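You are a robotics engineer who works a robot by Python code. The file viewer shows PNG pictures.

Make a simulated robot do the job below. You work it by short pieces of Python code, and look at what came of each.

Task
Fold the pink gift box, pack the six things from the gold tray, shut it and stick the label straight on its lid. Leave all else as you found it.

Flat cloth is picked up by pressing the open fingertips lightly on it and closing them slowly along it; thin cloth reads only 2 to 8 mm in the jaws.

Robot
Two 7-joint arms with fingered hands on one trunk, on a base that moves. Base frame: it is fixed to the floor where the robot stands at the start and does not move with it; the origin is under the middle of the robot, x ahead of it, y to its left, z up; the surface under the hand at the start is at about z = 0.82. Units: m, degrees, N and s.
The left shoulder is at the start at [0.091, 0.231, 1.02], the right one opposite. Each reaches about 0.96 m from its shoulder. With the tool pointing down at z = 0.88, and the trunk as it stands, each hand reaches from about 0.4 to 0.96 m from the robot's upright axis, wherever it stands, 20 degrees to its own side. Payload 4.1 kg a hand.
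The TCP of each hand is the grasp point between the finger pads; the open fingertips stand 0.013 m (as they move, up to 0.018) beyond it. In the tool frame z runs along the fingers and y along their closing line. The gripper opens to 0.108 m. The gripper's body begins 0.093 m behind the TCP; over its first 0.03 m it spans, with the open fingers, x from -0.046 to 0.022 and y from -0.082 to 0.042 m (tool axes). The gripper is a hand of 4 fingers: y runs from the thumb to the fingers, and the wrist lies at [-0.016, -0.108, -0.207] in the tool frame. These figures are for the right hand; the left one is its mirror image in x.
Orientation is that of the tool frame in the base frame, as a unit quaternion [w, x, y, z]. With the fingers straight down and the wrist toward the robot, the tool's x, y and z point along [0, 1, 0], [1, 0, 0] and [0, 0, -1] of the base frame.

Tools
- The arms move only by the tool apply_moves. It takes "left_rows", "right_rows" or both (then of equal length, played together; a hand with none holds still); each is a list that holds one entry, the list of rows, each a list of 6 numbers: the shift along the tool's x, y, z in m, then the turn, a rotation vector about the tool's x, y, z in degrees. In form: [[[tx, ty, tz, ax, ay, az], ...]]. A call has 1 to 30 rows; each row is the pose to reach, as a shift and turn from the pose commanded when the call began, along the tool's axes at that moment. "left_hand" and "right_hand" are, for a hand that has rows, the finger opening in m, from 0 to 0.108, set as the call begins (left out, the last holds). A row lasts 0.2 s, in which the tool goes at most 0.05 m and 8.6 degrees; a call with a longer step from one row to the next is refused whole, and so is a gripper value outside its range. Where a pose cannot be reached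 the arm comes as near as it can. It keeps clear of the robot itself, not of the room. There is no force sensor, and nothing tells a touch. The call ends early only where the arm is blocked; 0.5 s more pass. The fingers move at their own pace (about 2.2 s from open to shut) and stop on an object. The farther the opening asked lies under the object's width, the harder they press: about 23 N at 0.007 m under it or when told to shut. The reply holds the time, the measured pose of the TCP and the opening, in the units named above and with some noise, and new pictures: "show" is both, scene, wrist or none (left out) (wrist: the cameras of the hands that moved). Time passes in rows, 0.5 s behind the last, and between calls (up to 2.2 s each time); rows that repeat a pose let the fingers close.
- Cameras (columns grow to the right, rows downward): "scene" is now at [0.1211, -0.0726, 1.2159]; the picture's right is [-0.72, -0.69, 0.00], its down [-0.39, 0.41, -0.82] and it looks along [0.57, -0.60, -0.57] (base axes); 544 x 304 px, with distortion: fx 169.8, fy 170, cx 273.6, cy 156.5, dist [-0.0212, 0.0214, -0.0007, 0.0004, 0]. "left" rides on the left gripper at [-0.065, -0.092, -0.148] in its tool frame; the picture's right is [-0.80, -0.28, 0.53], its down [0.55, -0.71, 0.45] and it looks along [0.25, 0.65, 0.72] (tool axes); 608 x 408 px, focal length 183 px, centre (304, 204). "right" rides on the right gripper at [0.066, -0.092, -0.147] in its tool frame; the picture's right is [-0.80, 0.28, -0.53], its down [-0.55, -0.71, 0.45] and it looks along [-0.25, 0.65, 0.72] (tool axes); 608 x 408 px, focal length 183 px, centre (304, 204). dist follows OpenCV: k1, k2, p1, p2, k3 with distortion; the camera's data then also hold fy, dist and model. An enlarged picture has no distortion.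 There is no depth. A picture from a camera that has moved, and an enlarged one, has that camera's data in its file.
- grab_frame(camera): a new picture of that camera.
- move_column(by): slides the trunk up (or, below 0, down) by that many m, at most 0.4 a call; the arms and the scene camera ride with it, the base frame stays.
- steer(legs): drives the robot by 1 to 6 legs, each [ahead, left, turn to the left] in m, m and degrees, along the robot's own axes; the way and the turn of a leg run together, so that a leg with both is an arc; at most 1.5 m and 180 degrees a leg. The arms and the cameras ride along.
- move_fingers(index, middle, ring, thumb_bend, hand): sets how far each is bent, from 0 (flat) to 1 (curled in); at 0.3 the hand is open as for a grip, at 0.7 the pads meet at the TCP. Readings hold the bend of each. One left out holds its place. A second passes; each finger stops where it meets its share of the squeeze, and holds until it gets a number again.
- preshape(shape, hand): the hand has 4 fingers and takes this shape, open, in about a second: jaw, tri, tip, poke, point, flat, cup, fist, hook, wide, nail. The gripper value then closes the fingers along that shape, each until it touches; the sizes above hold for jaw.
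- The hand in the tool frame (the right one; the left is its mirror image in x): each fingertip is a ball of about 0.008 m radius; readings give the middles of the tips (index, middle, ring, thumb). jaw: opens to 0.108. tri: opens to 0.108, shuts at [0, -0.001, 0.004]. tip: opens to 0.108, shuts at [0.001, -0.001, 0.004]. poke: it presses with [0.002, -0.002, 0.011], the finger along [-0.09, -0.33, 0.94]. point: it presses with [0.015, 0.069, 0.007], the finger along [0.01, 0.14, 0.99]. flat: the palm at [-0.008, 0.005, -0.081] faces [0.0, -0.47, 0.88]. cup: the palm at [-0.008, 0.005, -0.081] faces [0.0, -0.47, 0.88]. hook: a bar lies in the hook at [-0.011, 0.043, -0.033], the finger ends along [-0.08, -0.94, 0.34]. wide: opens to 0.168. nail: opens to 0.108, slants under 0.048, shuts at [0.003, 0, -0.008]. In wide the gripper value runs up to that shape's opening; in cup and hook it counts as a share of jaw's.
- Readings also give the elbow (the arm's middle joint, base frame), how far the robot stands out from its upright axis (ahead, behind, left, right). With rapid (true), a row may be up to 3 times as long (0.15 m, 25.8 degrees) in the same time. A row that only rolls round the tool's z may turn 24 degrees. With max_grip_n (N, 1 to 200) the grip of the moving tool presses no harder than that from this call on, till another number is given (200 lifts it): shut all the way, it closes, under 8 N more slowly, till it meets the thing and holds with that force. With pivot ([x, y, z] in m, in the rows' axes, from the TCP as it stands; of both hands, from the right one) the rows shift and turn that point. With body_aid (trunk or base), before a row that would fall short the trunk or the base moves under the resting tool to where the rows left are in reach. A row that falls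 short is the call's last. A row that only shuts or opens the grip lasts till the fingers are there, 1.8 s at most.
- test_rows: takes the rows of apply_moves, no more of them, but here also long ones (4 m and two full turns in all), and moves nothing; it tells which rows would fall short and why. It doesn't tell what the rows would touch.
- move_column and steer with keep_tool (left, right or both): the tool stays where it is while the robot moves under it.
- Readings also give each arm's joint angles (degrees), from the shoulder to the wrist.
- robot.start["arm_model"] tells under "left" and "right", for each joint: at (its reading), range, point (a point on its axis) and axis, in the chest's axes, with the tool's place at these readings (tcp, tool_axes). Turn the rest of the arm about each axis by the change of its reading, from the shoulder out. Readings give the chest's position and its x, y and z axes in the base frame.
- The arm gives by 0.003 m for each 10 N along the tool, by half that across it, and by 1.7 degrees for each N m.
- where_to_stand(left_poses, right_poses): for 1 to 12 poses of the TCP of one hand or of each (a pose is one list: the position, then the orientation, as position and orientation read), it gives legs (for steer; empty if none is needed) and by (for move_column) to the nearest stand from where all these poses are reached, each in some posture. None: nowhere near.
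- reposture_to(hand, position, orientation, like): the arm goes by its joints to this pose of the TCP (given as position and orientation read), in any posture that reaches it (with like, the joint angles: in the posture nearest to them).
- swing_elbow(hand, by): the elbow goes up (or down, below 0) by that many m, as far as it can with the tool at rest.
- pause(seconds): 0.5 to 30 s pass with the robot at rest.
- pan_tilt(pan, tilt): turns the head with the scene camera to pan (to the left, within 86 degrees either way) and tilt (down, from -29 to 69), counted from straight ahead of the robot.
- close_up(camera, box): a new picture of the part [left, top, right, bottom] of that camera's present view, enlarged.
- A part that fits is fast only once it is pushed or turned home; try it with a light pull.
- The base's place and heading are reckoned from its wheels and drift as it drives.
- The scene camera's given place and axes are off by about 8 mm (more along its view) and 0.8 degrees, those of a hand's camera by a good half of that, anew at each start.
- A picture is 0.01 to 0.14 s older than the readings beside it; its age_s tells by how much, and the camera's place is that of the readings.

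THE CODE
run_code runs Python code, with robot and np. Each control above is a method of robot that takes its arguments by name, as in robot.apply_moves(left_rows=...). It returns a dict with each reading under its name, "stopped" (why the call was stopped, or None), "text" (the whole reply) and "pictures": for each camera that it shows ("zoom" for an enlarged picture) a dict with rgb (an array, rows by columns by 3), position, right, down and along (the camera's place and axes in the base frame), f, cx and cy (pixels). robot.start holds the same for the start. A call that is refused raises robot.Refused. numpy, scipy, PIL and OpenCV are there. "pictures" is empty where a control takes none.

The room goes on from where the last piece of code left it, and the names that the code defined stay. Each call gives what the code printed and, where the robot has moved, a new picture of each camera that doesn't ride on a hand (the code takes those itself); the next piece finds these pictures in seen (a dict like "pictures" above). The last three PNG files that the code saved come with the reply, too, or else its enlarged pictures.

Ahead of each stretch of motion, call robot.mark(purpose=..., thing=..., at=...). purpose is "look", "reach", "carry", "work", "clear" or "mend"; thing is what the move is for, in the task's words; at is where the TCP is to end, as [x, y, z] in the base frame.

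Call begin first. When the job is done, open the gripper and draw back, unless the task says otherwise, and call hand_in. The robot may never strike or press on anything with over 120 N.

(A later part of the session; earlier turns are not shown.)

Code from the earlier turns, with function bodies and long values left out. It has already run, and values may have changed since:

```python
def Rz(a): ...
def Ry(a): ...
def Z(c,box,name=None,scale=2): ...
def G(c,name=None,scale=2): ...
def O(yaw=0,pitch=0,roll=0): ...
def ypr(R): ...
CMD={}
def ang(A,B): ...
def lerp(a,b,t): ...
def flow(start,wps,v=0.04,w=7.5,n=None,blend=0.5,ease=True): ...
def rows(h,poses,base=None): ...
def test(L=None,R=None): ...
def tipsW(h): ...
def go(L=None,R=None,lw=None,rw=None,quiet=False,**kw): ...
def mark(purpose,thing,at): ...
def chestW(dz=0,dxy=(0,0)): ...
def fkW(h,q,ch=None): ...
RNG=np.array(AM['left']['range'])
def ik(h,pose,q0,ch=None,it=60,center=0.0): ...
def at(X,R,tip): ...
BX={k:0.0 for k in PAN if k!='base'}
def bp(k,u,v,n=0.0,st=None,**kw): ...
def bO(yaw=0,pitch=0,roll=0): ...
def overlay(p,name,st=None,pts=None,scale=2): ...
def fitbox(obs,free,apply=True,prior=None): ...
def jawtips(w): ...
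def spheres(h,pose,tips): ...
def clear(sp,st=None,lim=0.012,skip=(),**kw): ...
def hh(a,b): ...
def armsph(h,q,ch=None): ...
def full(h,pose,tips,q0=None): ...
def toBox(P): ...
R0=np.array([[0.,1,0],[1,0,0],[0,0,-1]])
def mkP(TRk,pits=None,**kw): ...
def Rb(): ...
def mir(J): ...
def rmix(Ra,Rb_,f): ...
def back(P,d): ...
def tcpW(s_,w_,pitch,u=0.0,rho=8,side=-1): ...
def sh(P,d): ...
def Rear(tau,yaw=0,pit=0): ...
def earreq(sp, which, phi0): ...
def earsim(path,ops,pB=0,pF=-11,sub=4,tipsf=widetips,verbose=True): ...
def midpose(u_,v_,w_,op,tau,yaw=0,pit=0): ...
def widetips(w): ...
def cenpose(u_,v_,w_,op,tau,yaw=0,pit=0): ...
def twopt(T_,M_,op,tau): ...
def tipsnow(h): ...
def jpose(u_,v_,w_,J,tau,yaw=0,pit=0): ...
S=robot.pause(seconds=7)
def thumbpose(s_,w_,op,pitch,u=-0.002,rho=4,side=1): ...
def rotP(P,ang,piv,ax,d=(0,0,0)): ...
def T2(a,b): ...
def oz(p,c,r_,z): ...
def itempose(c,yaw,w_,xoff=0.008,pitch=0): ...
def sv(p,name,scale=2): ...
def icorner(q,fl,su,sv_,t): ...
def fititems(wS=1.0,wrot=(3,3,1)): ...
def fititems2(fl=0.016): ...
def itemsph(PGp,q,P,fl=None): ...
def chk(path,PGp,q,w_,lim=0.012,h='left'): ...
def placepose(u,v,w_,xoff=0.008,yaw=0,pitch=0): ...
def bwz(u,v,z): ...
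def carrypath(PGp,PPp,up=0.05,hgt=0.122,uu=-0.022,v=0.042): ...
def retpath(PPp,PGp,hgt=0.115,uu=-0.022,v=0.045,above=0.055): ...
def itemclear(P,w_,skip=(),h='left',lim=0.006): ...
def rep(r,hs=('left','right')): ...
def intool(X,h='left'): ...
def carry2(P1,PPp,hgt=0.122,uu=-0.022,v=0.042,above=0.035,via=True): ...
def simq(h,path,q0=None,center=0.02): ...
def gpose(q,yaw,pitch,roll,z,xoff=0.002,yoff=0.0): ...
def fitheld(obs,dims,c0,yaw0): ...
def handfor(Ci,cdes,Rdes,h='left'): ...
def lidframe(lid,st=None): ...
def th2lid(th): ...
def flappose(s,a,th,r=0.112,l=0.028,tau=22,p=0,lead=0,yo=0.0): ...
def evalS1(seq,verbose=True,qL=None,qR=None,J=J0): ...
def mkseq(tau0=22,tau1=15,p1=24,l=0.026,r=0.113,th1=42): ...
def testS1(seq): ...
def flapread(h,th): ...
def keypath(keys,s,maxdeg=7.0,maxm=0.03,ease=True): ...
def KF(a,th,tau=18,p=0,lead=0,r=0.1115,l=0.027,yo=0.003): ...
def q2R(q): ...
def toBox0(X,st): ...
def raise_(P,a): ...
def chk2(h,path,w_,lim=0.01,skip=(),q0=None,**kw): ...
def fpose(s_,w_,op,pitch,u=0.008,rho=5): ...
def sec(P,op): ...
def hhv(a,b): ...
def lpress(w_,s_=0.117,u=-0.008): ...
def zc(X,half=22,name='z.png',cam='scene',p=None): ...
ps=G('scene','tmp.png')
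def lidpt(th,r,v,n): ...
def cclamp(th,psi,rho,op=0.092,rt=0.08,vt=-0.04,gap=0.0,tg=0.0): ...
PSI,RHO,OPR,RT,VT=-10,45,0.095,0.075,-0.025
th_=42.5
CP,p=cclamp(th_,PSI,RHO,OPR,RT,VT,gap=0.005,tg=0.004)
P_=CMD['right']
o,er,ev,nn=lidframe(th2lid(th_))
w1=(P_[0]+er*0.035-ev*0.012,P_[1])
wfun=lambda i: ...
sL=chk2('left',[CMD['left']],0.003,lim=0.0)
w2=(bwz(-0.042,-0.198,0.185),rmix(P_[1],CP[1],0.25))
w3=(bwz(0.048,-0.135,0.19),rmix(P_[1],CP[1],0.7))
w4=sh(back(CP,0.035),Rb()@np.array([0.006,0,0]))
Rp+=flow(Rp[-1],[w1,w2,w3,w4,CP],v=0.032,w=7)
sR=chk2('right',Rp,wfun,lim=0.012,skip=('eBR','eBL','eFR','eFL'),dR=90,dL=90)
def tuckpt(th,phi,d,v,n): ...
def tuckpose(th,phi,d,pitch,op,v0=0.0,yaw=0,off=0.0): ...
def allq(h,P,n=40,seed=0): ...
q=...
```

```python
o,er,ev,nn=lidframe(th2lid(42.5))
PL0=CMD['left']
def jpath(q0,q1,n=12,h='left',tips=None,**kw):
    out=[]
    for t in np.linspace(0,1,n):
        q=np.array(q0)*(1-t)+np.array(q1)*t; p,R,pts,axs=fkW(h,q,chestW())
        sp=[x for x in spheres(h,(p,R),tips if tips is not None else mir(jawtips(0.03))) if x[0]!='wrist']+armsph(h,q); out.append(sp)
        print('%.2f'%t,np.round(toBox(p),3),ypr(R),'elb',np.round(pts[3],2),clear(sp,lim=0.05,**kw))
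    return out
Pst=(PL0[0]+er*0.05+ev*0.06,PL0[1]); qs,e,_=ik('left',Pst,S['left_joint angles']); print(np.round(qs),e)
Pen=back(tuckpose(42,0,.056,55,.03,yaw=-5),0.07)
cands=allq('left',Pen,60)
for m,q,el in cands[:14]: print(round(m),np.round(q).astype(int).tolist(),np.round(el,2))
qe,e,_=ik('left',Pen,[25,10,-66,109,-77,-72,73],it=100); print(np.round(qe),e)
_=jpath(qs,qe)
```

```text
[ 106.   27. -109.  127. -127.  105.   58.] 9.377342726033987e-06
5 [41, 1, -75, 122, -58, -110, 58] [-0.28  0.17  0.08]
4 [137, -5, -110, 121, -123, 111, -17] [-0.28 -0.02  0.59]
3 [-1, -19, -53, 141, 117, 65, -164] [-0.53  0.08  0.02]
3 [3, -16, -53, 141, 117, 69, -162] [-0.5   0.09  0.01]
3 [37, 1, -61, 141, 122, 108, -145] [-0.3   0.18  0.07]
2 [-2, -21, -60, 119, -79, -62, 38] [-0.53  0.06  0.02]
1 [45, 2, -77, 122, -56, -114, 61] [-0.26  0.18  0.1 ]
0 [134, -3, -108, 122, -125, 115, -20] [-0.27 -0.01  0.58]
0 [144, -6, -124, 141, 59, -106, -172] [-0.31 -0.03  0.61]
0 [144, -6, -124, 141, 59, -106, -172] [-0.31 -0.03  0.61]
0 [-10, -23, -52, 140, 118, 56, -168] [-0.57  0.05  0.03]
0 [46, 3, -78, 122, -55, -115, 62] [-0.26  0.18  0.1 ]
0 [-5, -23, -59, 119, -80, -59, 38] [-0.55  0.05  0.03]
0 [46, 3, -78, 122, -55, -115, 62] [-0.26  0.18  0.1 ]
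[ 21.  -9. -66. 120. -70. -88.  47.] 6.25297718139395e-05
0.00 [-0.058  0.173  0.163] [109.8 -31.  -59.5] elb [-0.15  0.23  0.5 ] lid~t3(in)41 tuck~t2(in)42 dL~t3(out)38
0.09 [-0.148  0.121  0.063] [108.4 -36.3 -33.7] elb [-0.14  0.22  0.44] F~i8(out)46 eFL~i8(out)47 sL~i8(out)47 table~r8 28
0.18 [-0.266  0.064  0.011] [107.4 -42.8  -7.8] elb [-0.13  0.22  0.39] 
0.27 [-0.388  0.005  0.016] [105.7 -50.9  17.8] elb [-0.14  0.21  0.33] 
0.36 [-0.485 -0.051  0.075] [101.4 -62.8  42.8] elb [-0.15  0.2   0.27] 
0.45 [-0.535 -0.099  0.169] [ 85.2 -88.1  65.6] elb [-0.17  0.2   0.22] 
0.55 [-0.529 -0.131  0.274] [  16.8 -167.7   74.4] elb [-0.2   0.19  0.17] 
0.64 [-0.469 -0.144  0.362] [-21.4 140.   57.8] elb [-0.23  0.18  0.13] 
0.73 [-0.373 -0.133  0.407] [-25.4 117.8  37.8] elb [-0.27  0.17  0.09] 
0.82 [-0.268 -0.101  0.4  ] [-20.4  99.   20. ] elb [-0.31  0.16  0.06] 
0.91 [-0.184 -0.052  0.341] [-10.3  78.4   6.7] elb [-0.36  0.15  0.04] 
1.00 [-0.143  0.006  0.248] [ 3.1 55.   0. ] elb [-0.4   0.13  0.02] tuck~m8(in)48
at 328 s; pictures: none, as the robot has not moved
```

```python
kL=KF(93,41,tau=11,p=22,lead=2,r=0.113,l=0.027,yo=0.003)
PL1=flappose(1,**kL)
Lp=[lerp(CMD['left'],PL1,min(1,(i+1)/3)) for i in range(len(Rp))]
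t=test(L=Lp,R=Rp)
assert 'short' not in t['text']
mark('reach',"lid and back wall of the pink gift box",CP[0])
go(L=Lp,R=Rp,rw=OPR)
zb=Z('scene',[215,70,375,205],'z.png'); overlay(zb,'z.png')
pl=G('left','l.png'); pr=G('right','r.png')
overlay(pl,'l.png'); overlay(pr,'r.png')
print(np.round([toBox(x) for x in tipsW('right')],4))
```

```text
every row is in reach
left fingertips at the last pose, as now bent (base frame): [[0.529, -0.539, 0.951], [0.522, -0.537, 0.937], [0.51, -0.538, 0.924], [0.522, -0.552, 0.951]]
right fingertips at the last pose, as now bent (base frame): [[0.623, -0.685, 0.917], [0.615, -0.696, 0.909], [0.604, -0.711, 0.905], [0.611, -0.687, 0.926]]
t 332.5 stopped None chest z 1.1904
  l [-0.0329  0.0369  0.1292] [107.9 -29.3 -59.9] err mm [-0.8  0.8  0.1] deg 0.4 w 0.0001 wide [0.71, 0.71, 0.71, 0.68]
     tips [[-0.0093, 0.002, 0.003], [0.0098, 0.0054, 0.0038], [0.027, 0.0071, -0.0002], [-0.0016, -0.0109, 0.003]] q [103.1, 21.0, -109.2, 113.8, -128.8, 101.0, 52.2] elb [-0.14  0.19  0.47]
  r [ 0.0869 -0.0955  0.0983] [-33.3 -52.8  22.3] err mm [ 1.3  0.2 -1.3] deg 0.2 w 0.0947 jaw [0.35, 0.35, 0.35, 0.35]
     tips [[0.0088, 0.0553, 0.0037], [-0.0088, 0.0553, 0.0043], [-0.0281, 0.0549, 0.0003], [-0.0067, -0.0551, 0.0034]] q [80.4, 43.4, -94.5, 56.7, -48.6, 61.0, -135.0] elb [-0.16 -0.4   0.37]
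[[ 0.1176 -0.0332  0.0588]
 [ 0.1066 -0.045   0.0518]
 [ 0.0963 -0.0612  0.047 ]
 [ 0.0362 -0.0251  0.1345]]
at 333 s; pictures: scene, z.png, l.png, r.png
```

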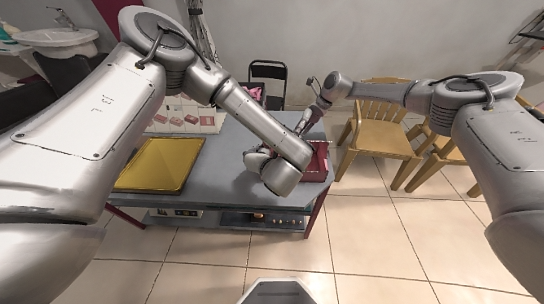

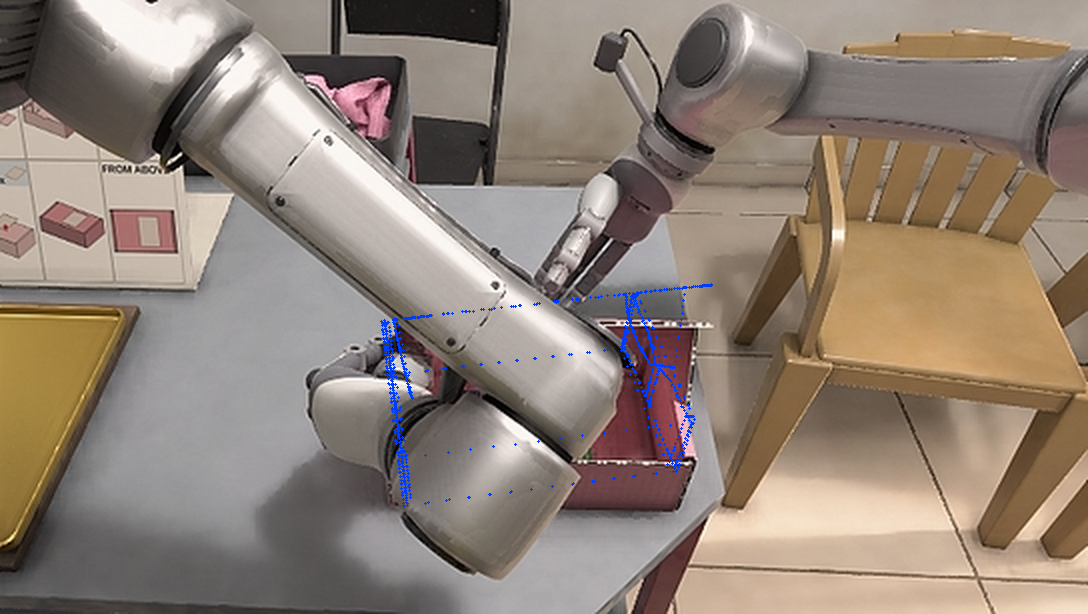

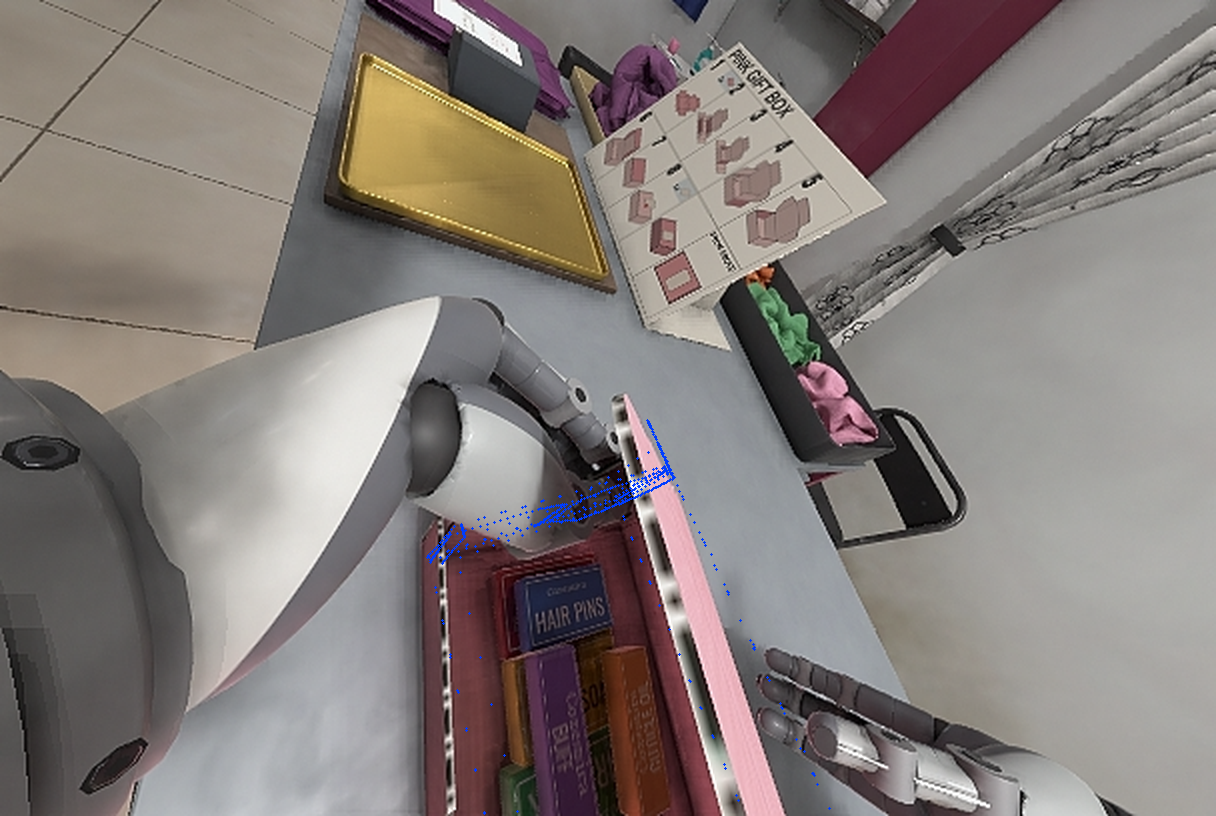

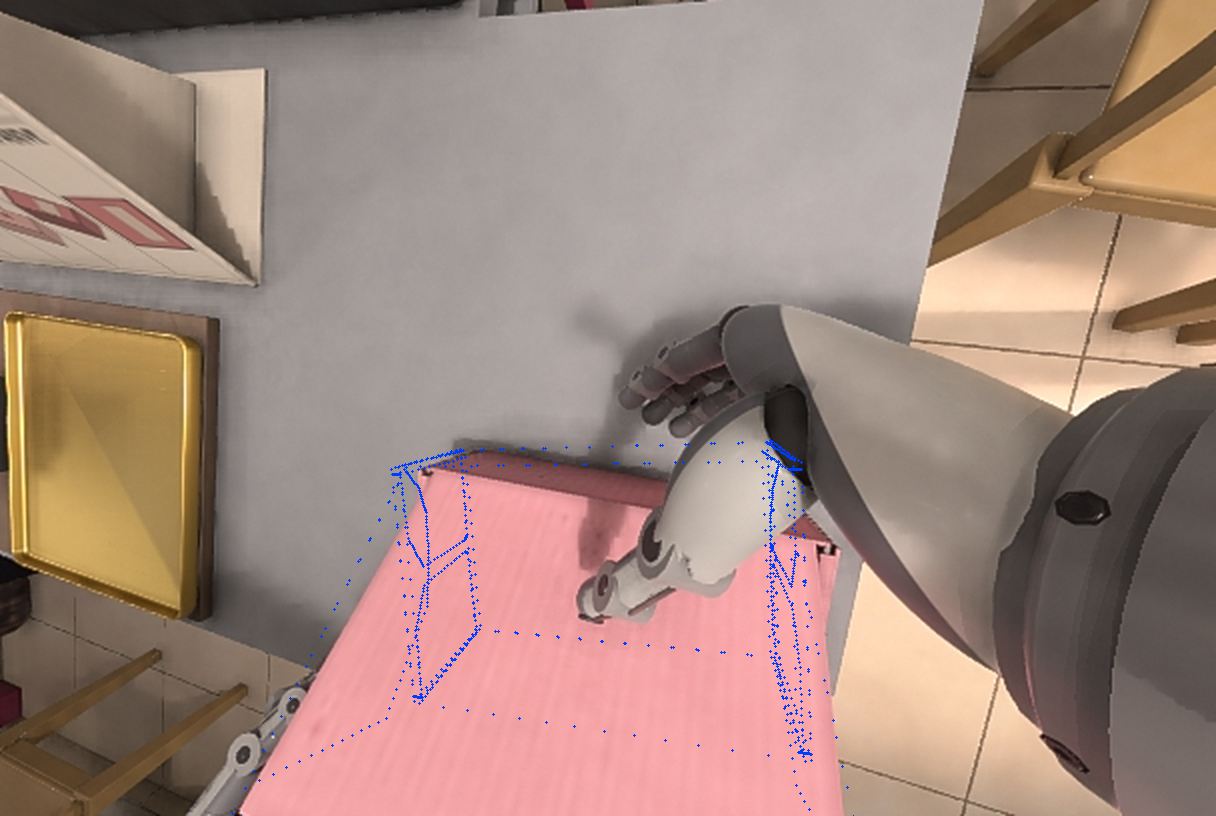

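```python
zr=Z('right',[180,195,460,360],'zr.png')
z2=zc(bwz(-0.05,-0.10,0.09),32,'z2.png',p=ps)
zl=Z('left',[180,170,460,400],'zl.png')
```

```text
at 333 s; pictures: zr.png, z2.png, zl.png
```

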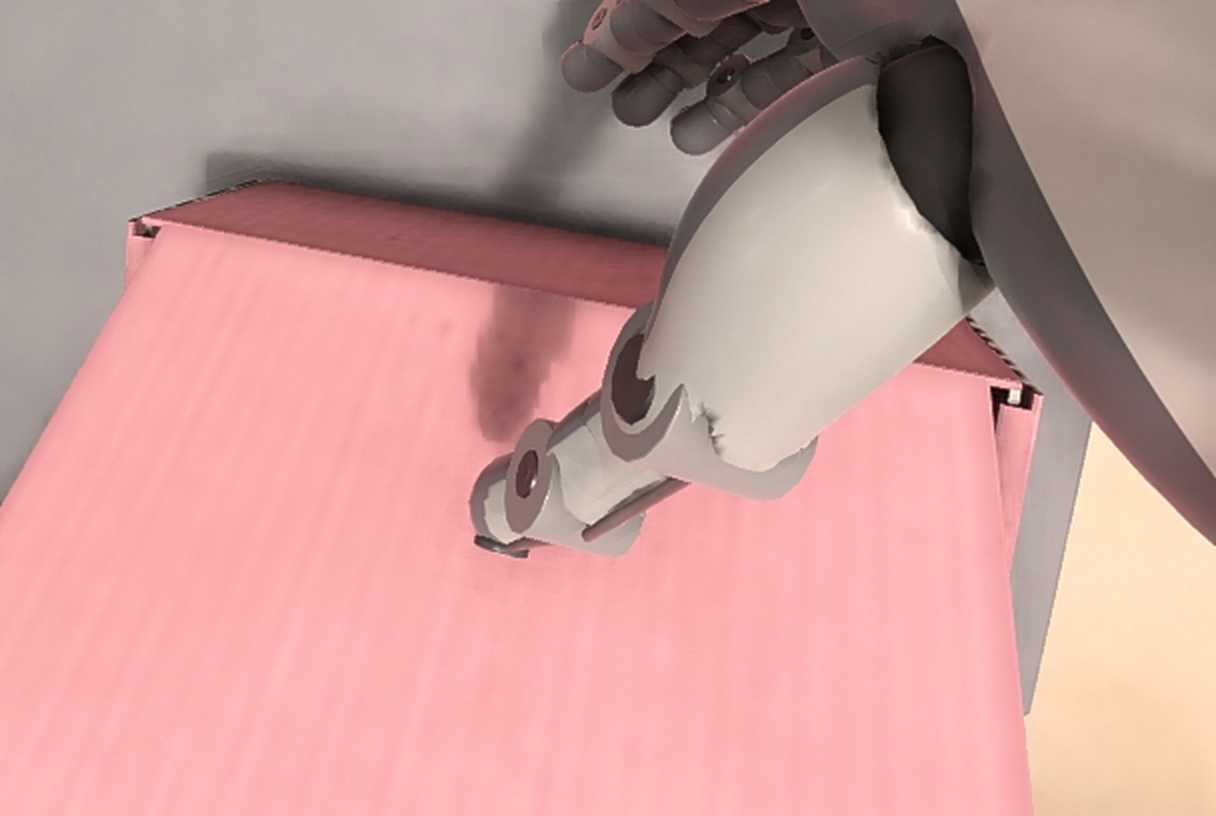

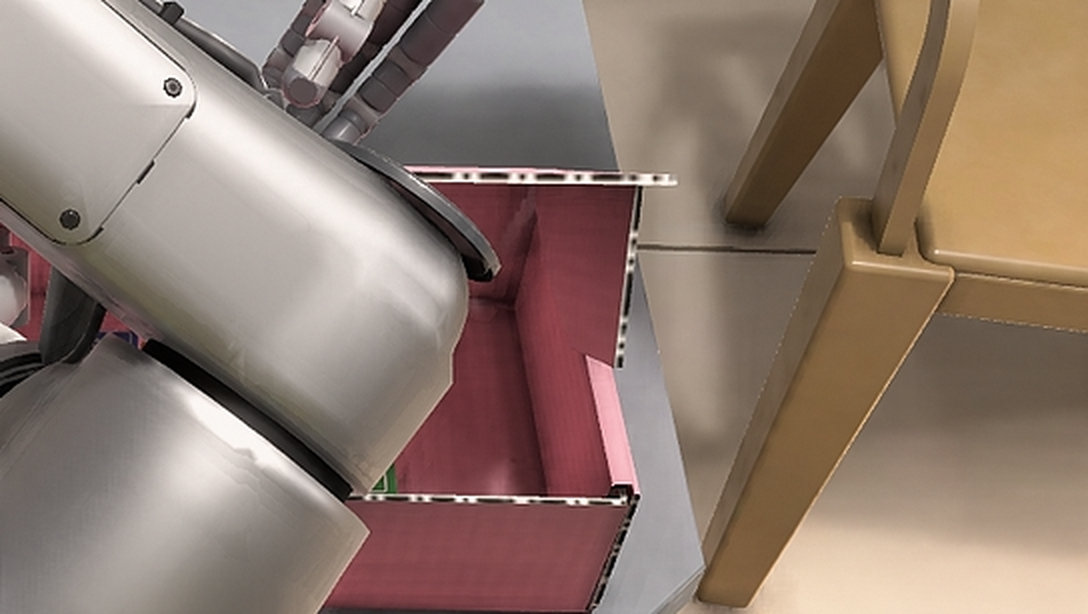

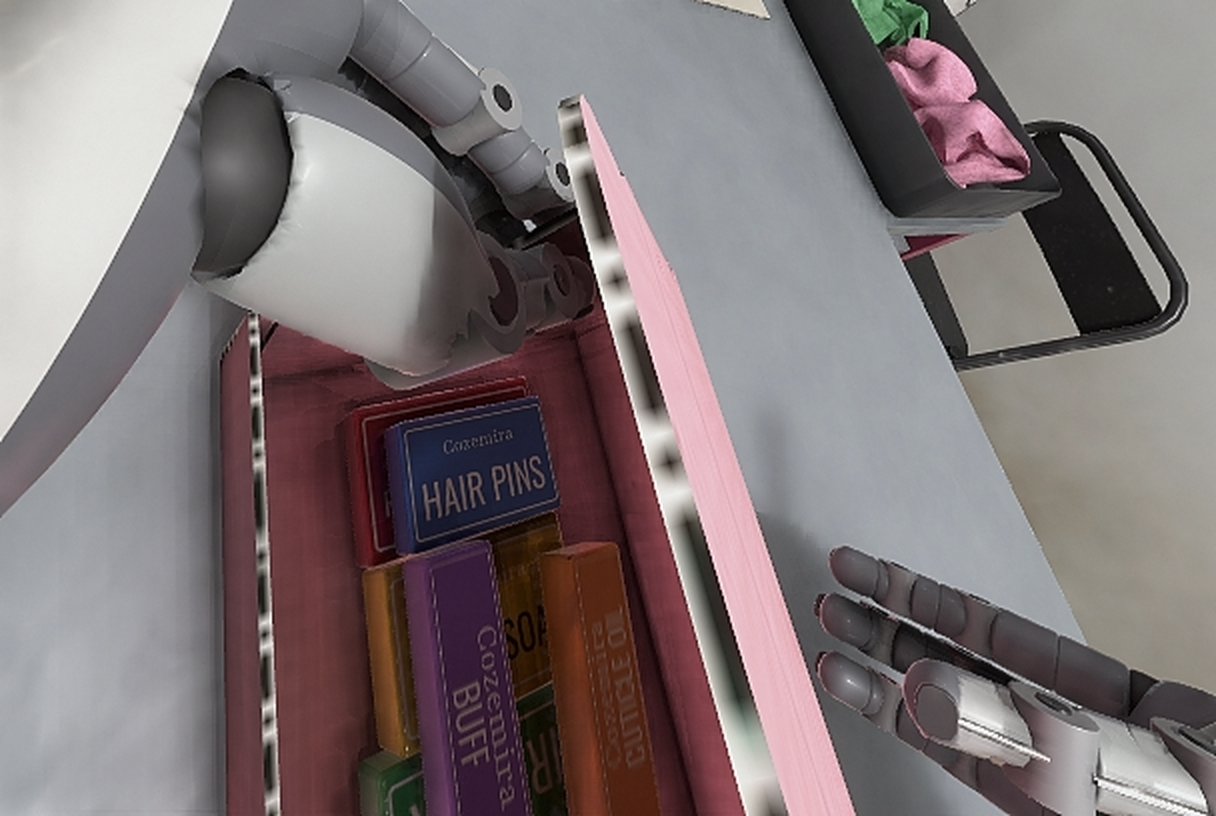

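```python
obs=[(zr,'B',0.153,0.121,140,220),(zr,'B',0.153,-0.121,1022,385),(zr,'B',0.0795,0.121,268,181),
(z2,'F',-0.1525,-0.121,632,500),(z2,'dR',0.2796,-0.177,620,366),(z2,'lid',0.308,-0.113,644,182),(z2,'tuck',0.371,-0.103,675,180),
(zb,'F',-0.0795,-0.121,679,508),(zl,'F',-0.1525,0.121,252,312),(zl,'F',-0.0795,0.121,220,362),(zl,'lid',0.308,0.113,622,175),(zl,'lid',0.153,0.113,672,266),(zl,'tuck',0.371,0.103,572,100)]
st=fitbox(obs,['x','y','yaw','lid','dR','tuck'])
print('theta',180-BX['B']-BX['lid'])
overlay(zr,'o1.png'); overlay(z2,'o2.png'); overlay(zl,'o3.png')
print(flapread('left',180-BX['B']-BX['lid']))
print(np.round([toBox(x) for x in tipsW('right')],4))
```

```text
{'x': np.float64(-0.016), 'y': np.float64(-0.0794), 'yaw': np.float64(-1.3), 'lid': np.float64(49.7), 'dR': np.float64(88.9), 'tuck': np.float64(-1.3)} res mm [4.2 2.2 3.1 0.8 0.1 1.8 1.2 4.3 1.8 2.9 1.2 7.5 1.3]
theta 41.91720109987877
[[ 0.1099  0.0057  0.0181]
 [ 0.104   0.0056  0.0366]
 [ 0.1034  0.0053  0.0543]
 [ 0.1113 -0.008   0.0241]]
[[ 0.1427 -0.0082  0.0588]
 [ 0.1337 -0.0216  0.0518]
 [ 0.1262 -0.0392  0.047 ]
 [ 0.061  -0.0134  0.1345]]
at 333 s; pictures: o1.png, o2.png, o3.png
```

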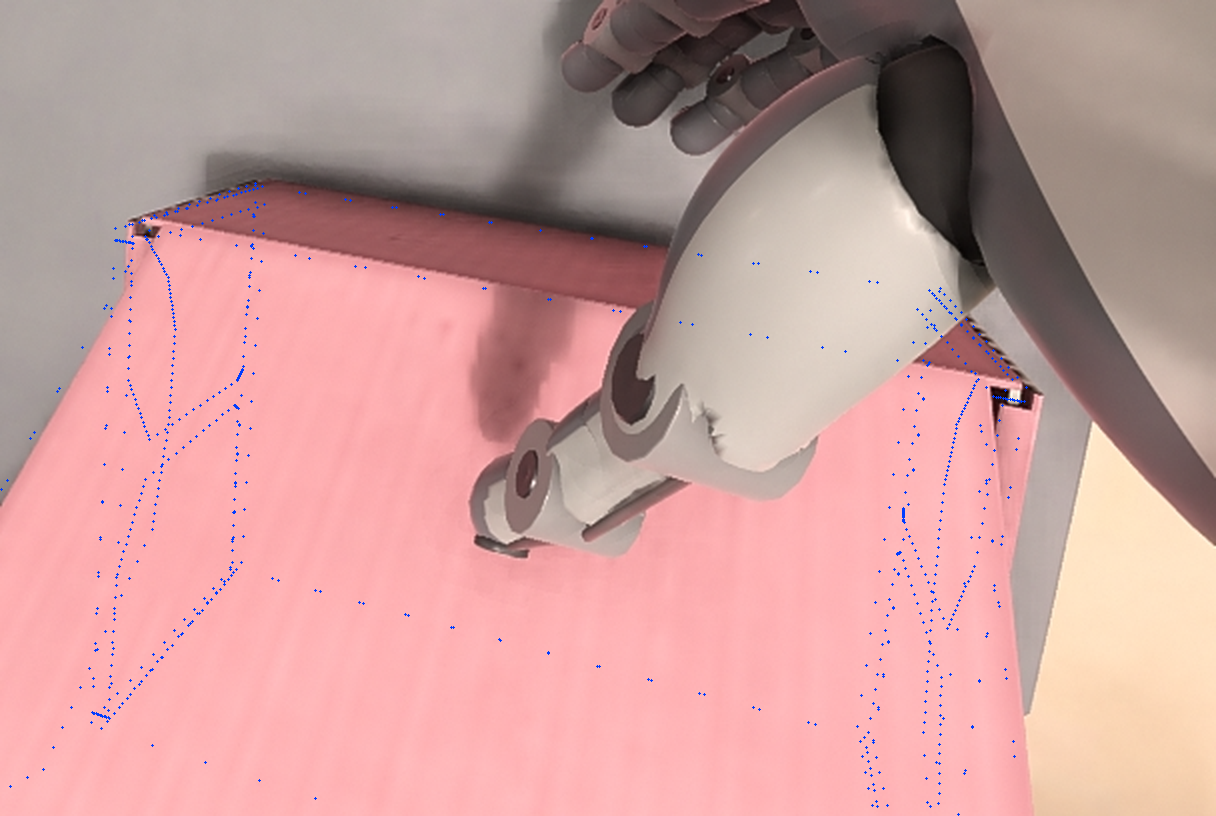

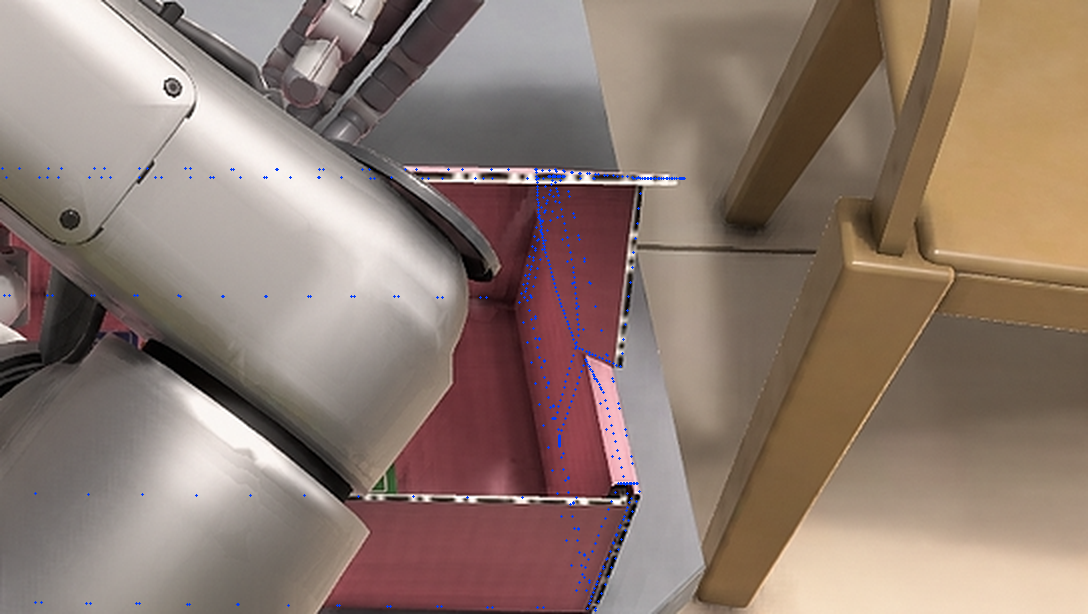

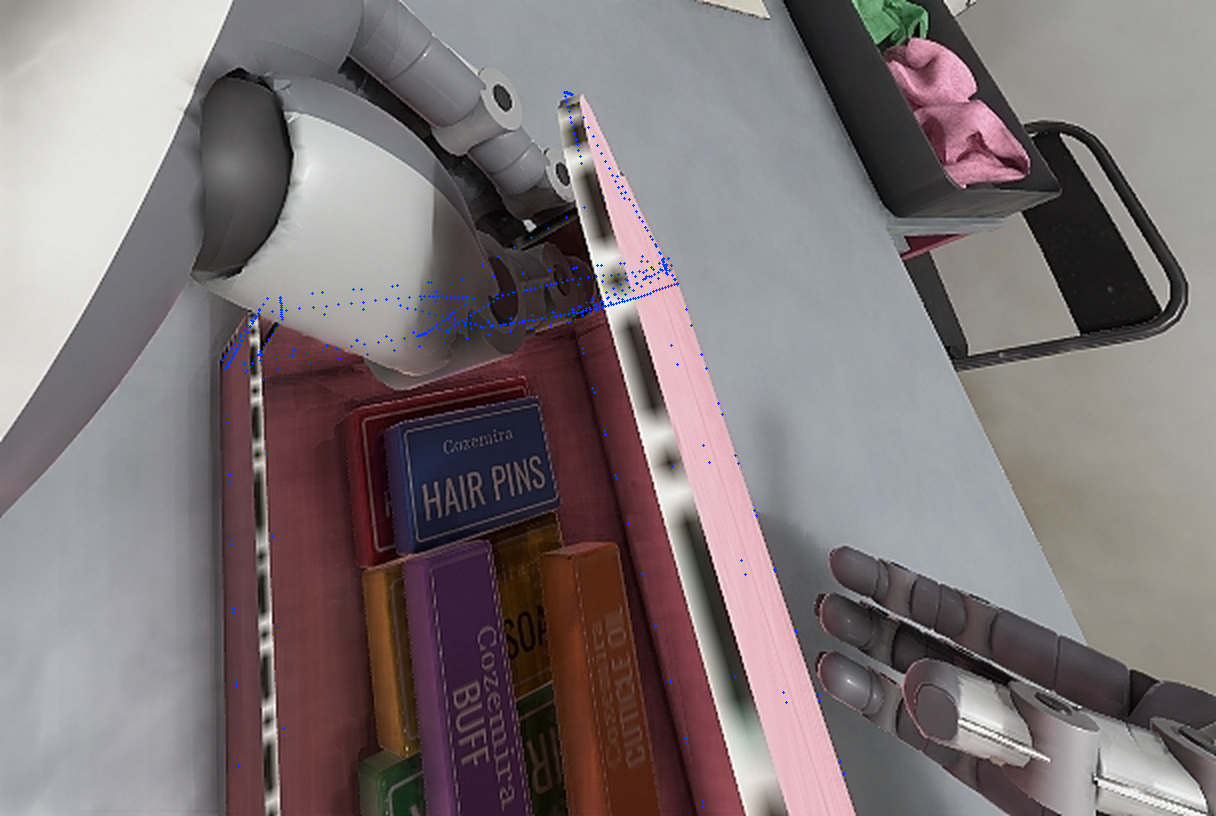

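```python
BX['tuck']=0; BX['dL']=91; BX['dR']=90
print(chestW())
th_=180-BX['B']-BX['lid']
def evalS2(du=0,dv=0,dw=0,pitches=(52,54,54,50,47,47),yaw=-5,v0=0.0):
    ch=chestW(); ch=(ch[0]+np.array([du,dv,dw]),ch[1])
    q=np.array(S['left_joint angles'],float); qR=np.array(S['right_joint angles'],float)
    Ps=[tuckpose(th,phi,d,pt,op,yaw=yaw,v0=v0) for (th,phi,d,op),pt in zip([(42,0,.053,.003),(41,20,.05,.003),(40,40,.046,.003),(36,75,.043,.04),(31,110,.04,.04),(21,110,.04,.04)],pitches)]
    for P in flow(CMD['left'],[(CMD['left'][0]+er*0.05,CMD['left'][1]),back(Ps[0],0.04)]): q,e,_=ik('left',P,q,ch=ch)
    s=''
    for P in Ps:
        q,e,pts=ik('left',P,q,ch=ch); s+=' %s%s'%(np.round(q[[1,2,4,5]]).astype(int).tolist(),'' if e<.001 else '!%.3f'%e)
    PR_,_=cclamp(42,PSI,RHO,OPR,RT,VT); qR,e,_=ik('right',PR_,qR,ch=ch)
    print(du,dv,dw,s,'elb',np.round(pts[3],2),'| R',np.round(qR).astype(int).tolist(),'%.3f'%e)
o,er,ev,nn=lidframe(th2lid(th_))
evalS2(); evalS2(-0.06); evalS2(-0.10); evalS2(0,0,0.08); evalS2(0,0,-0.08); evalS2(0,-0.08); evalS2(0,0.08); evalS2(-0.08,0,-0.06); evalS2(v0=0.04); evalS2(yaw=5)
```

```text
(array([-0.603 , -0.0158,  0.3704]), array([[ 1.    , -0.0052,  0.0046],
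       [ 0.0052,  1.    , -0.0011],
       [-0.0046,  0.0011,  1.    ]]))
0 0 0  [-6, -122, -134, 100] [-10, -122, -134, 105] [-12, -123, -134, 106] [-16, -125, -134, 106] [-16, -128, -136, 102] [-19, -130, -137, 103] elb [-0.25 -0.06  0.46] | R [81, 51, -96, 70, -52, 53, -121] 0.000
-0.06 0 0  [-2, -127, -140, 93] [-6, -128, -140, 98] [-8, -129, -140, 100] [-11, -130, -141, 99] [-11, -132, -142, 95] [-14, -134, -143, 97] elb [-0.29 -0.03  0.47] | R [80, 43, -95, 52, -47, 61, -130] 0.000
-0.1 0 0  [0, -130, -144, 88] [-4, -131, -144, 93] [-6, -132, -144, 95] [-8, -133, -144, 95] [-8, -134, -146, 91] [-10, -136, -147, 92] elb [-0.31 -0.01  0.47] | R [80, 35, -95, 34, -43, 68, -137] 0.000
0 0 0.08  [-16, -128, -136, 103] [-20, -130, -135, 107] [-22, -131, -135, 108] [-23, -133, -137, 108] [-23, -136, -139, 103] [-23, -138, -142, 105] elb [-0.24 -0.05  0.45] | R [74, 47, -97, 65, -52, 49, -126] 0.000
0 0 -0.08  [7, -116, -133, 95] [2, -116, -133, 101] [-1, -116, -133, 103] [-5, -117, -133, 104] [-5, -120, -136, 101] [-9, -122, -136, 103] elb [-0.25 -0.02  0.46] | R [87, 55, -95, 73, -50, 59, -118] 0.000
0 -0.08 0  [-4, -131, -139, 104] [-8, -131, -138, 110] [-11, -132, -138, 112] [-14, -134, -138, 112] [-14, -137, -141, 108] [-16, -139, -141, 109] elb [-0.23 -0.11  0.44] | R [84, 43, -98, 69, -53, 51, -114] 0.000
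0 0.08 0  [-8, -115, -131, 96] [-13, -116, -131, 101] [-15, -117, -131, 102] [-19, -119, -132, 101] [-19, -121, -133, 97] [-22, -124, -134, 98] elb [-0.27  0.01  0.46] | R [77, 58, -95, 69, -50, 57, -130] 0.000
-0.08 0 -0.06  [7, -125, -142, 87] [3, -125, -142, 93] [1, -126, -142, 95] [-2, -126, -142, 95] [-2, -128, -144, 92] [-5, -129, -144, 94] elb [-0.3   0.    0.47] | R [85, 42, -95, 47, -45, 67, -130] 0.000
0 0 0  [-5, -126, -137, 102] [-9, -126, -136, 107] [-11, -127, -136, 109] [-15, -129, -136, 109] [-15, -132, -139, 105] [-17, -134, -139, 106] elb [-0.24 -0.04  0.45] | R [81, 51, -96, 70, -52, 53, -121] 0.000
0 0 0  [-5, -117, -126, 103] [-9, -118, -125, 107] [-12, -119, -125, 108] [-15, -121, -126, 107] [-15, -124, -128, 103] [-18, -126, -128, 104] elb [-0.25 -0.05  0.45] | R [81, 51, -96, 70, -52, 53, -121] 0.000
at 333 s; pictures: none, as the robot has not moved
```

```python
PL0=CMD['left']
def tuckmid(th,phi,d,pitch,v0=0.0,yaw=0,off=0.0):
    """middle of the pinch on the tuck's mid-plane"""
    return at(tuckpt(th,phi,d,v0,-off),bO(yaw,pitch,0),[0,-0.002,0.003])
TG=tuckmid(th_,0,0.052,51,yaw=-3)
print(np.round(toBox(TG[0]),3),ang(TG[1],PL0[1]))
w1=(PL0[0]+er*0.045+ev*0.008,PL0[1])
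w2=(lidpt(th_,0.245,0.095,0.025),rmix(PL0[1],TG[1],0.5))
w3=(lidpt(th_,0.255,0.02,0.003),rmix(PL0[1],TG[1],0.92))
Lp=[(PL0[0]+er*0.0004,PL0[1]),(PL0[0]+er*0.002,PL0[1])]; Lp+=flow(Lp[-1],[w1,w2,w3,back(TG,0.03),TG],v=0.03,w=7.5)
print(len(Lp))
sL=chk2('left',Lp,lambda i:min(0.03,0.003+0.01*(i+1)),lim=0.012,skip=('eBR','eBL','eFR','eFL'))
fold=[tuckpose(th,phi,d,pt,op,yaw=-3) for (th,phi,d,op),pt in zip([(41,20,.05,.003),(40,40,.046,.003),(36,75,.043,.04),(31,110,.04,.04),(21,110,.04,.04)],(54,54,50,47,47))]
r=robot.test_rows(left_rows=rows('left',Lp+fold)); print(r['text'])
# label reach in this posture
for yaw in (0,10,20):
  for pt in (50,60,70):
    q=np.array([100,20,-100,90,-110,90,-60.]); q,e,pts=ik('left',(np.array([-0.045,0.697,0.088]),O(yaw,pt,0)),q,it=200,center=0.02); print(yaw,pt,np.round(q),'%.3f'%e,np.round(pts[3],2))
```

```text
[-0.074  0.     0.217] 100.96040375736456
19
   l 0 [-0.019  0.115  0.129] dL~r8(out)2 
   l 1 [-0.02   0.115  0.13 ] dL~r8(out)7 
   l 2 [-0.032  0.118  0.141] dL~t3(in)9 
   l 7 [-0.094  0.105  0.198] tuck~i8(in)7 
   l 8 [-0.101  0.099  0.206] tuck~i8(in)3 
   l 9 [-0.107  0.092  0.214] tuck~i8(in)2 
   l 10 [-0.112  0.084  0.22 ] tuck~i8(out)5 
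   l 11 [-0.114  0.074  0.226] tuck~m8(in)9 
   l 12 [-0.114  0.062  0.231] tuck~m8(in)12 
  q end [ 138.   -4. -120.  123. -133.   99.  -13.]
left hand would fall short: row 14, 15, 16, 17, 18, 19, 20, 21, 22 (row 14: the arm would meet the robot's body; short by 0.006 m and 3.0 degrees; another posture of the arm reaches the last pose; with body_aid the robot looks for a place from which the rows are in reach)
left fingertips at the last pose, as now bent (base frame): [[0.427, -0.649, 0.893], [0.434, -0.631, 0.895], [0.436, -0.614, 0.898], [0.42, -0.639, 0.884]]
0 50 [ 156.  144. -147.   75. -164.  -30. -118.] 0.258 [-0.59  0.58  0.31]
0 60 [   1.  107.  -52.  131. -164.   68.  -30.] 0.470 [-0.52  0.6   0.46]
0 70 [ -13.  108.  -42.  139. -164.   82.  -34.] 0.533 [-0.53  0.6   0.46]
10 50 [ -17.   70.   12.   82. -164.   -9. -125.] 0.000 [-0.58  0.59  0.25]
10 60 [  89.   62. -147.  109. -164.   98.   11.] 0.258 [-0.23  0.48  0.43]
10 70 [  78.   52. -147.   96. -164.  110.   23.] 0.237 [-0.2   0.44  0.36]
20 50 [   5.  100.  -42.  115. -164.   54.  -45.] 0.280 [-0.51  0.61  0.42]
20 60 [  89.   64. -147.  107. -164.   96.    5.] 0.213 [-0.24  0.49  0.44]
20 70 [  80.   54. -147.   96. -164.  107.   15.] 0.197 [-0.21  0.45  0.38]
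at 333 s; pictures: scene
```

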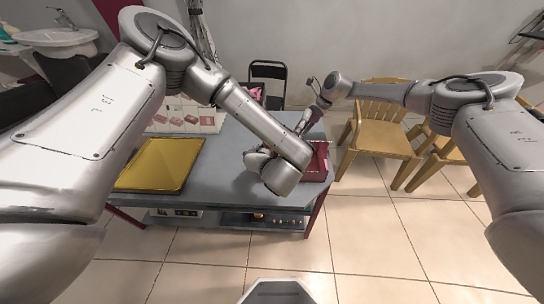

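```python
VT=0.005
CP2,p=cclamp(41.7,PSI,RHO,OPR,RT,VT,gap=0.0005,tg=0.0)
print(np.round([toBox(x) for x in CP2[0]+jawtips(OPR)@CP2[1].T],3))
OPL=0.108
def thumbpose(th,phi,d,tilt,p=15,v0=0.025,yaw=90,off=0.0):
    R=Rz(BX['yaw'])@Ry(-tilt)@Rz(yaw)@Ry(p)@R0
    return at(tuckpt(th,phi,d,v0,-0.0095-off),R,mir(jawtips(OPL))[3])
keysT=[(42,0,.058,0),(42,25,.056,8),(41,50,.053,17),(38,80,.050,30),(32,110,.047,42),(22,110,.046,46)]
q=np.array(S['left_joint angles'],float); Ps=[]
for th,phi,d,tilt in keysT:
    P=thumbpose(th,phi,d,tilt); Ps.append(P); sp,q,e=full('left',P,mir(jawtips(OPL)),q)
    PR_,_=cclamp(th,PSI,RHO,OPR,RT,VT); spR,_,_=full('right',PR_,jawtips(OPR))
    print(th,phi,np.round(toBox(P[0]),3),ypr(P[1]),np.round(q),'%.3f'%e,clear(sp,lim=0.015,lid=th2lid(th),tuck=phi,skip=('eBR','eBL','eFR','eFL')),'|',hh(sp,spR))
PL0=CMD['left']; T0=thumbpose(42,0,.058,0,off=0.008)
w1=(PL0[0]+er*0.045+ev*0.015,PL0[1])
w2=(lidpt(th_,0.20,0.20,0.02),rmix(PL0[1],T0[1],0.35))
w3=(lidpt(th_,0.22,0.175,-0.035),rmix(PL0[1],T0[1],0.7))
w4=(T0[0]-nn*0.015+ev*0.02,T0[1])
Lp=[(PL0[0]+er*0.0004,PL0[1]),(PL0[0]+er*0.002,PL0[1])]; Lp+=flow(Lp[-1],[w1,w2,w3,w4,T0],v=0.032,w=7.5)
print(len(Lp))
sL=chk2('left',Lp,lambda i:min(OPL,0.003+0.01*(i+1)),lim=0.013,skip=('eBR','eBL','eFR','eFL'))
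r=robot.test_rows(left_rows=rows('left',Lp+Ps),right_rows=rows('right',[CP2]*len(Lp+Ps))); print(r['text'])
```

```text
[[ 0.111 -0.003  0.056]
 [ 0.1   -0.016  0.049]
 [ 0.091 -0.031  0.044]
 [ 0.032  0.005  0.132]]
42 0 [-0.063  0.085  0.212] [ 88.7 -15.    0. ] [110.  35. -97.  92. -73.  93. -19.] 0.000 tuck~t3(out)-1 | t3/t3 123
42 25 [-0.076  0.085  0.193] [ 88.7 -15.   -8. ] [111.  34. -98. 100. -80.  88.  -8.] 0.000 tuck~t3(out)-1 | t3/t3 122
41 50 [-0.079  0.085  0.168] [ 88.7 -15.  -17. ] [ 111.   32. -101.  106.  -88.   84.    4.] 0.000 tuck~t3(out)-1 | t3/t3 114
38 80 [-0.072  0.085  0.137] [ 88.7 -15.  -30. ] [ 112.   26. -106.  111. -101.   83.   21.] 0.000 tuck~t3(out)-1 | t3/t3 99
32 110 [-0.055  0.085  0.109] [ 88.7 -15.  -42. ] [ 111.   19. -111.  112. -113.   86.   36.] 0.000 tuck~t3(out)-1 sL~r8(out)11 tL~r8(out)12 | t3/t3 78
22 110 [-0.059  0.085  0.084] [ 88.7 -15.  -46. ] [ 108.   15. -113.  112. -117.   88.   43.] 0.000 F~t3(in)8 tuck~t3(out)-1 sL~m8(out)10 tL~i8(out)11 | t3/t3 78
14
   l 0 [-0.019  0.115  0.129] dL~r8(out)2 
   l 1 [-0.02   0.115  0.13 ] dL~r8(out)7 
   l 2 [-0.032  0.121  0.141] dL~t3(in)8 
   l 3 [-0.052  0.135  0.16 ] dL~t3(in)11 
   l 13 [-0.058  0.085  0.218] tuck~t3(out)8 
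  q end [111.  35. -99.  91. -72.  92. -20.]
every row is in reach
left fingertips at the last pose, as now bent (base frame): [[0.486, -0.564, 0.908], [0.474, -0.559, 0.894], [0.461, -0.554, 0.883], [0.476, -0.575, 0.904]]
right fingertips at the last pose, as now bent (base frame): [[0.63, -0.682, 0.875], [0.617, -0.692, 0.868], [0.604, -0.706, 0.864], [0.552, -0.66, 0.951]]
at 333 s; pictures: scene
```

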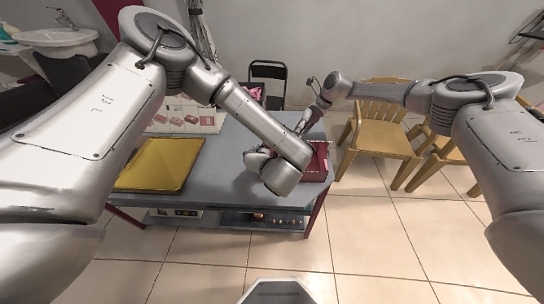

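```python
Rp=flow(CMD['right'],[sh(CP2,Rb()@np.array([0.005,0,0.002]))],v=0.016,w=4,ease=False)+[sh(CP2,Rb()@np.array([0.0015,0,0.0007])),CP2]
sR=chk2('right',Rp,OPR,lim=0.004)
t=test(R=Rp); assert 'short' not in t['text']
mark('reach',"lid and back wall of the pink gift box",CP2[0])
go(R=Rp)
print(np.round([toBox(x) for x in tipsW('right')],4))
zr=Z('right',[180,170,460,335],'zr.png'); zl=Z('left',[280,250,480,400],'zl.png')
overlay(zr,'zr.png'); overlay(zl,'zl.png')
```

```text
r 2 [ 0.077 -0.002  0.097] lid~t3(out)4 
   r 3 [ 0.074 -0.002  0.096] B~r8(out)1 lid~t3(out)1 
   r 4 [ 0.072 -0.002  0.095] B~r8(out)0 lid~t3(out)-1 
  q end [  82.   49.  -97.   70.  -52.   52. -119.]
every row is in reach
right fingertips at the last pose, as now bent (base frame): [[0.63, -0.682, 0.875], [0.617, -0.692, 0.868], [0.604, -0.706, 0.864], [0.552, -0.66, 0.951]]
t 334.1 stopped None chest z 1.1904
  l [-0.0327  0.0366  0.1293] [107.9 -29.3 -59.9] err mm [-0.6  0.6  0.2] deg 0.4 w 0.0001 wide [0.71, 0.71, 0.7, 0.68]
     tips [[-0.0091, 0.0033, 0.003], [0.0098, 0.0054, 0.0038], [0.027, 0.0071, -0.0002], [-0.0016, -0.0091, 0.0029]] q [103.1, 21.1, -109.2, 113.8, -128.8, 100.9, 52.0] elb [-0.14  0.19  0.47]
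  r [ 0.0589 -0.0839  0.0948] [-42.9 -53.3  21.6] err mm [ 2.5 -0.4 -0.6] deg 0.2 w 0.0947 jaw [0.35, 0.35, 0.35, 0.35]
     tips [[0.0088, 0.0553, 0.0037], [-0.0088, 0.0553, 0.0043], [-0.0281, 0.0549, 0.0003], [-0.0067, -0.0551, 0.0034]] q [82.5, 48.6, -98.8, 70.9, -51.2, 50.2, -118.9] elb [-0.18 -0.43  0.39]
[[ 0.1142 -0.0038  0.0548]
 [ 0.1031 -0.0156  0.048 ]
 [ 0.0927 -0.0318  0.0434]
 [ 0.0338  0.0046  0.1315]]
at 334 s; pictures: scene, zr.png, zl.png
```

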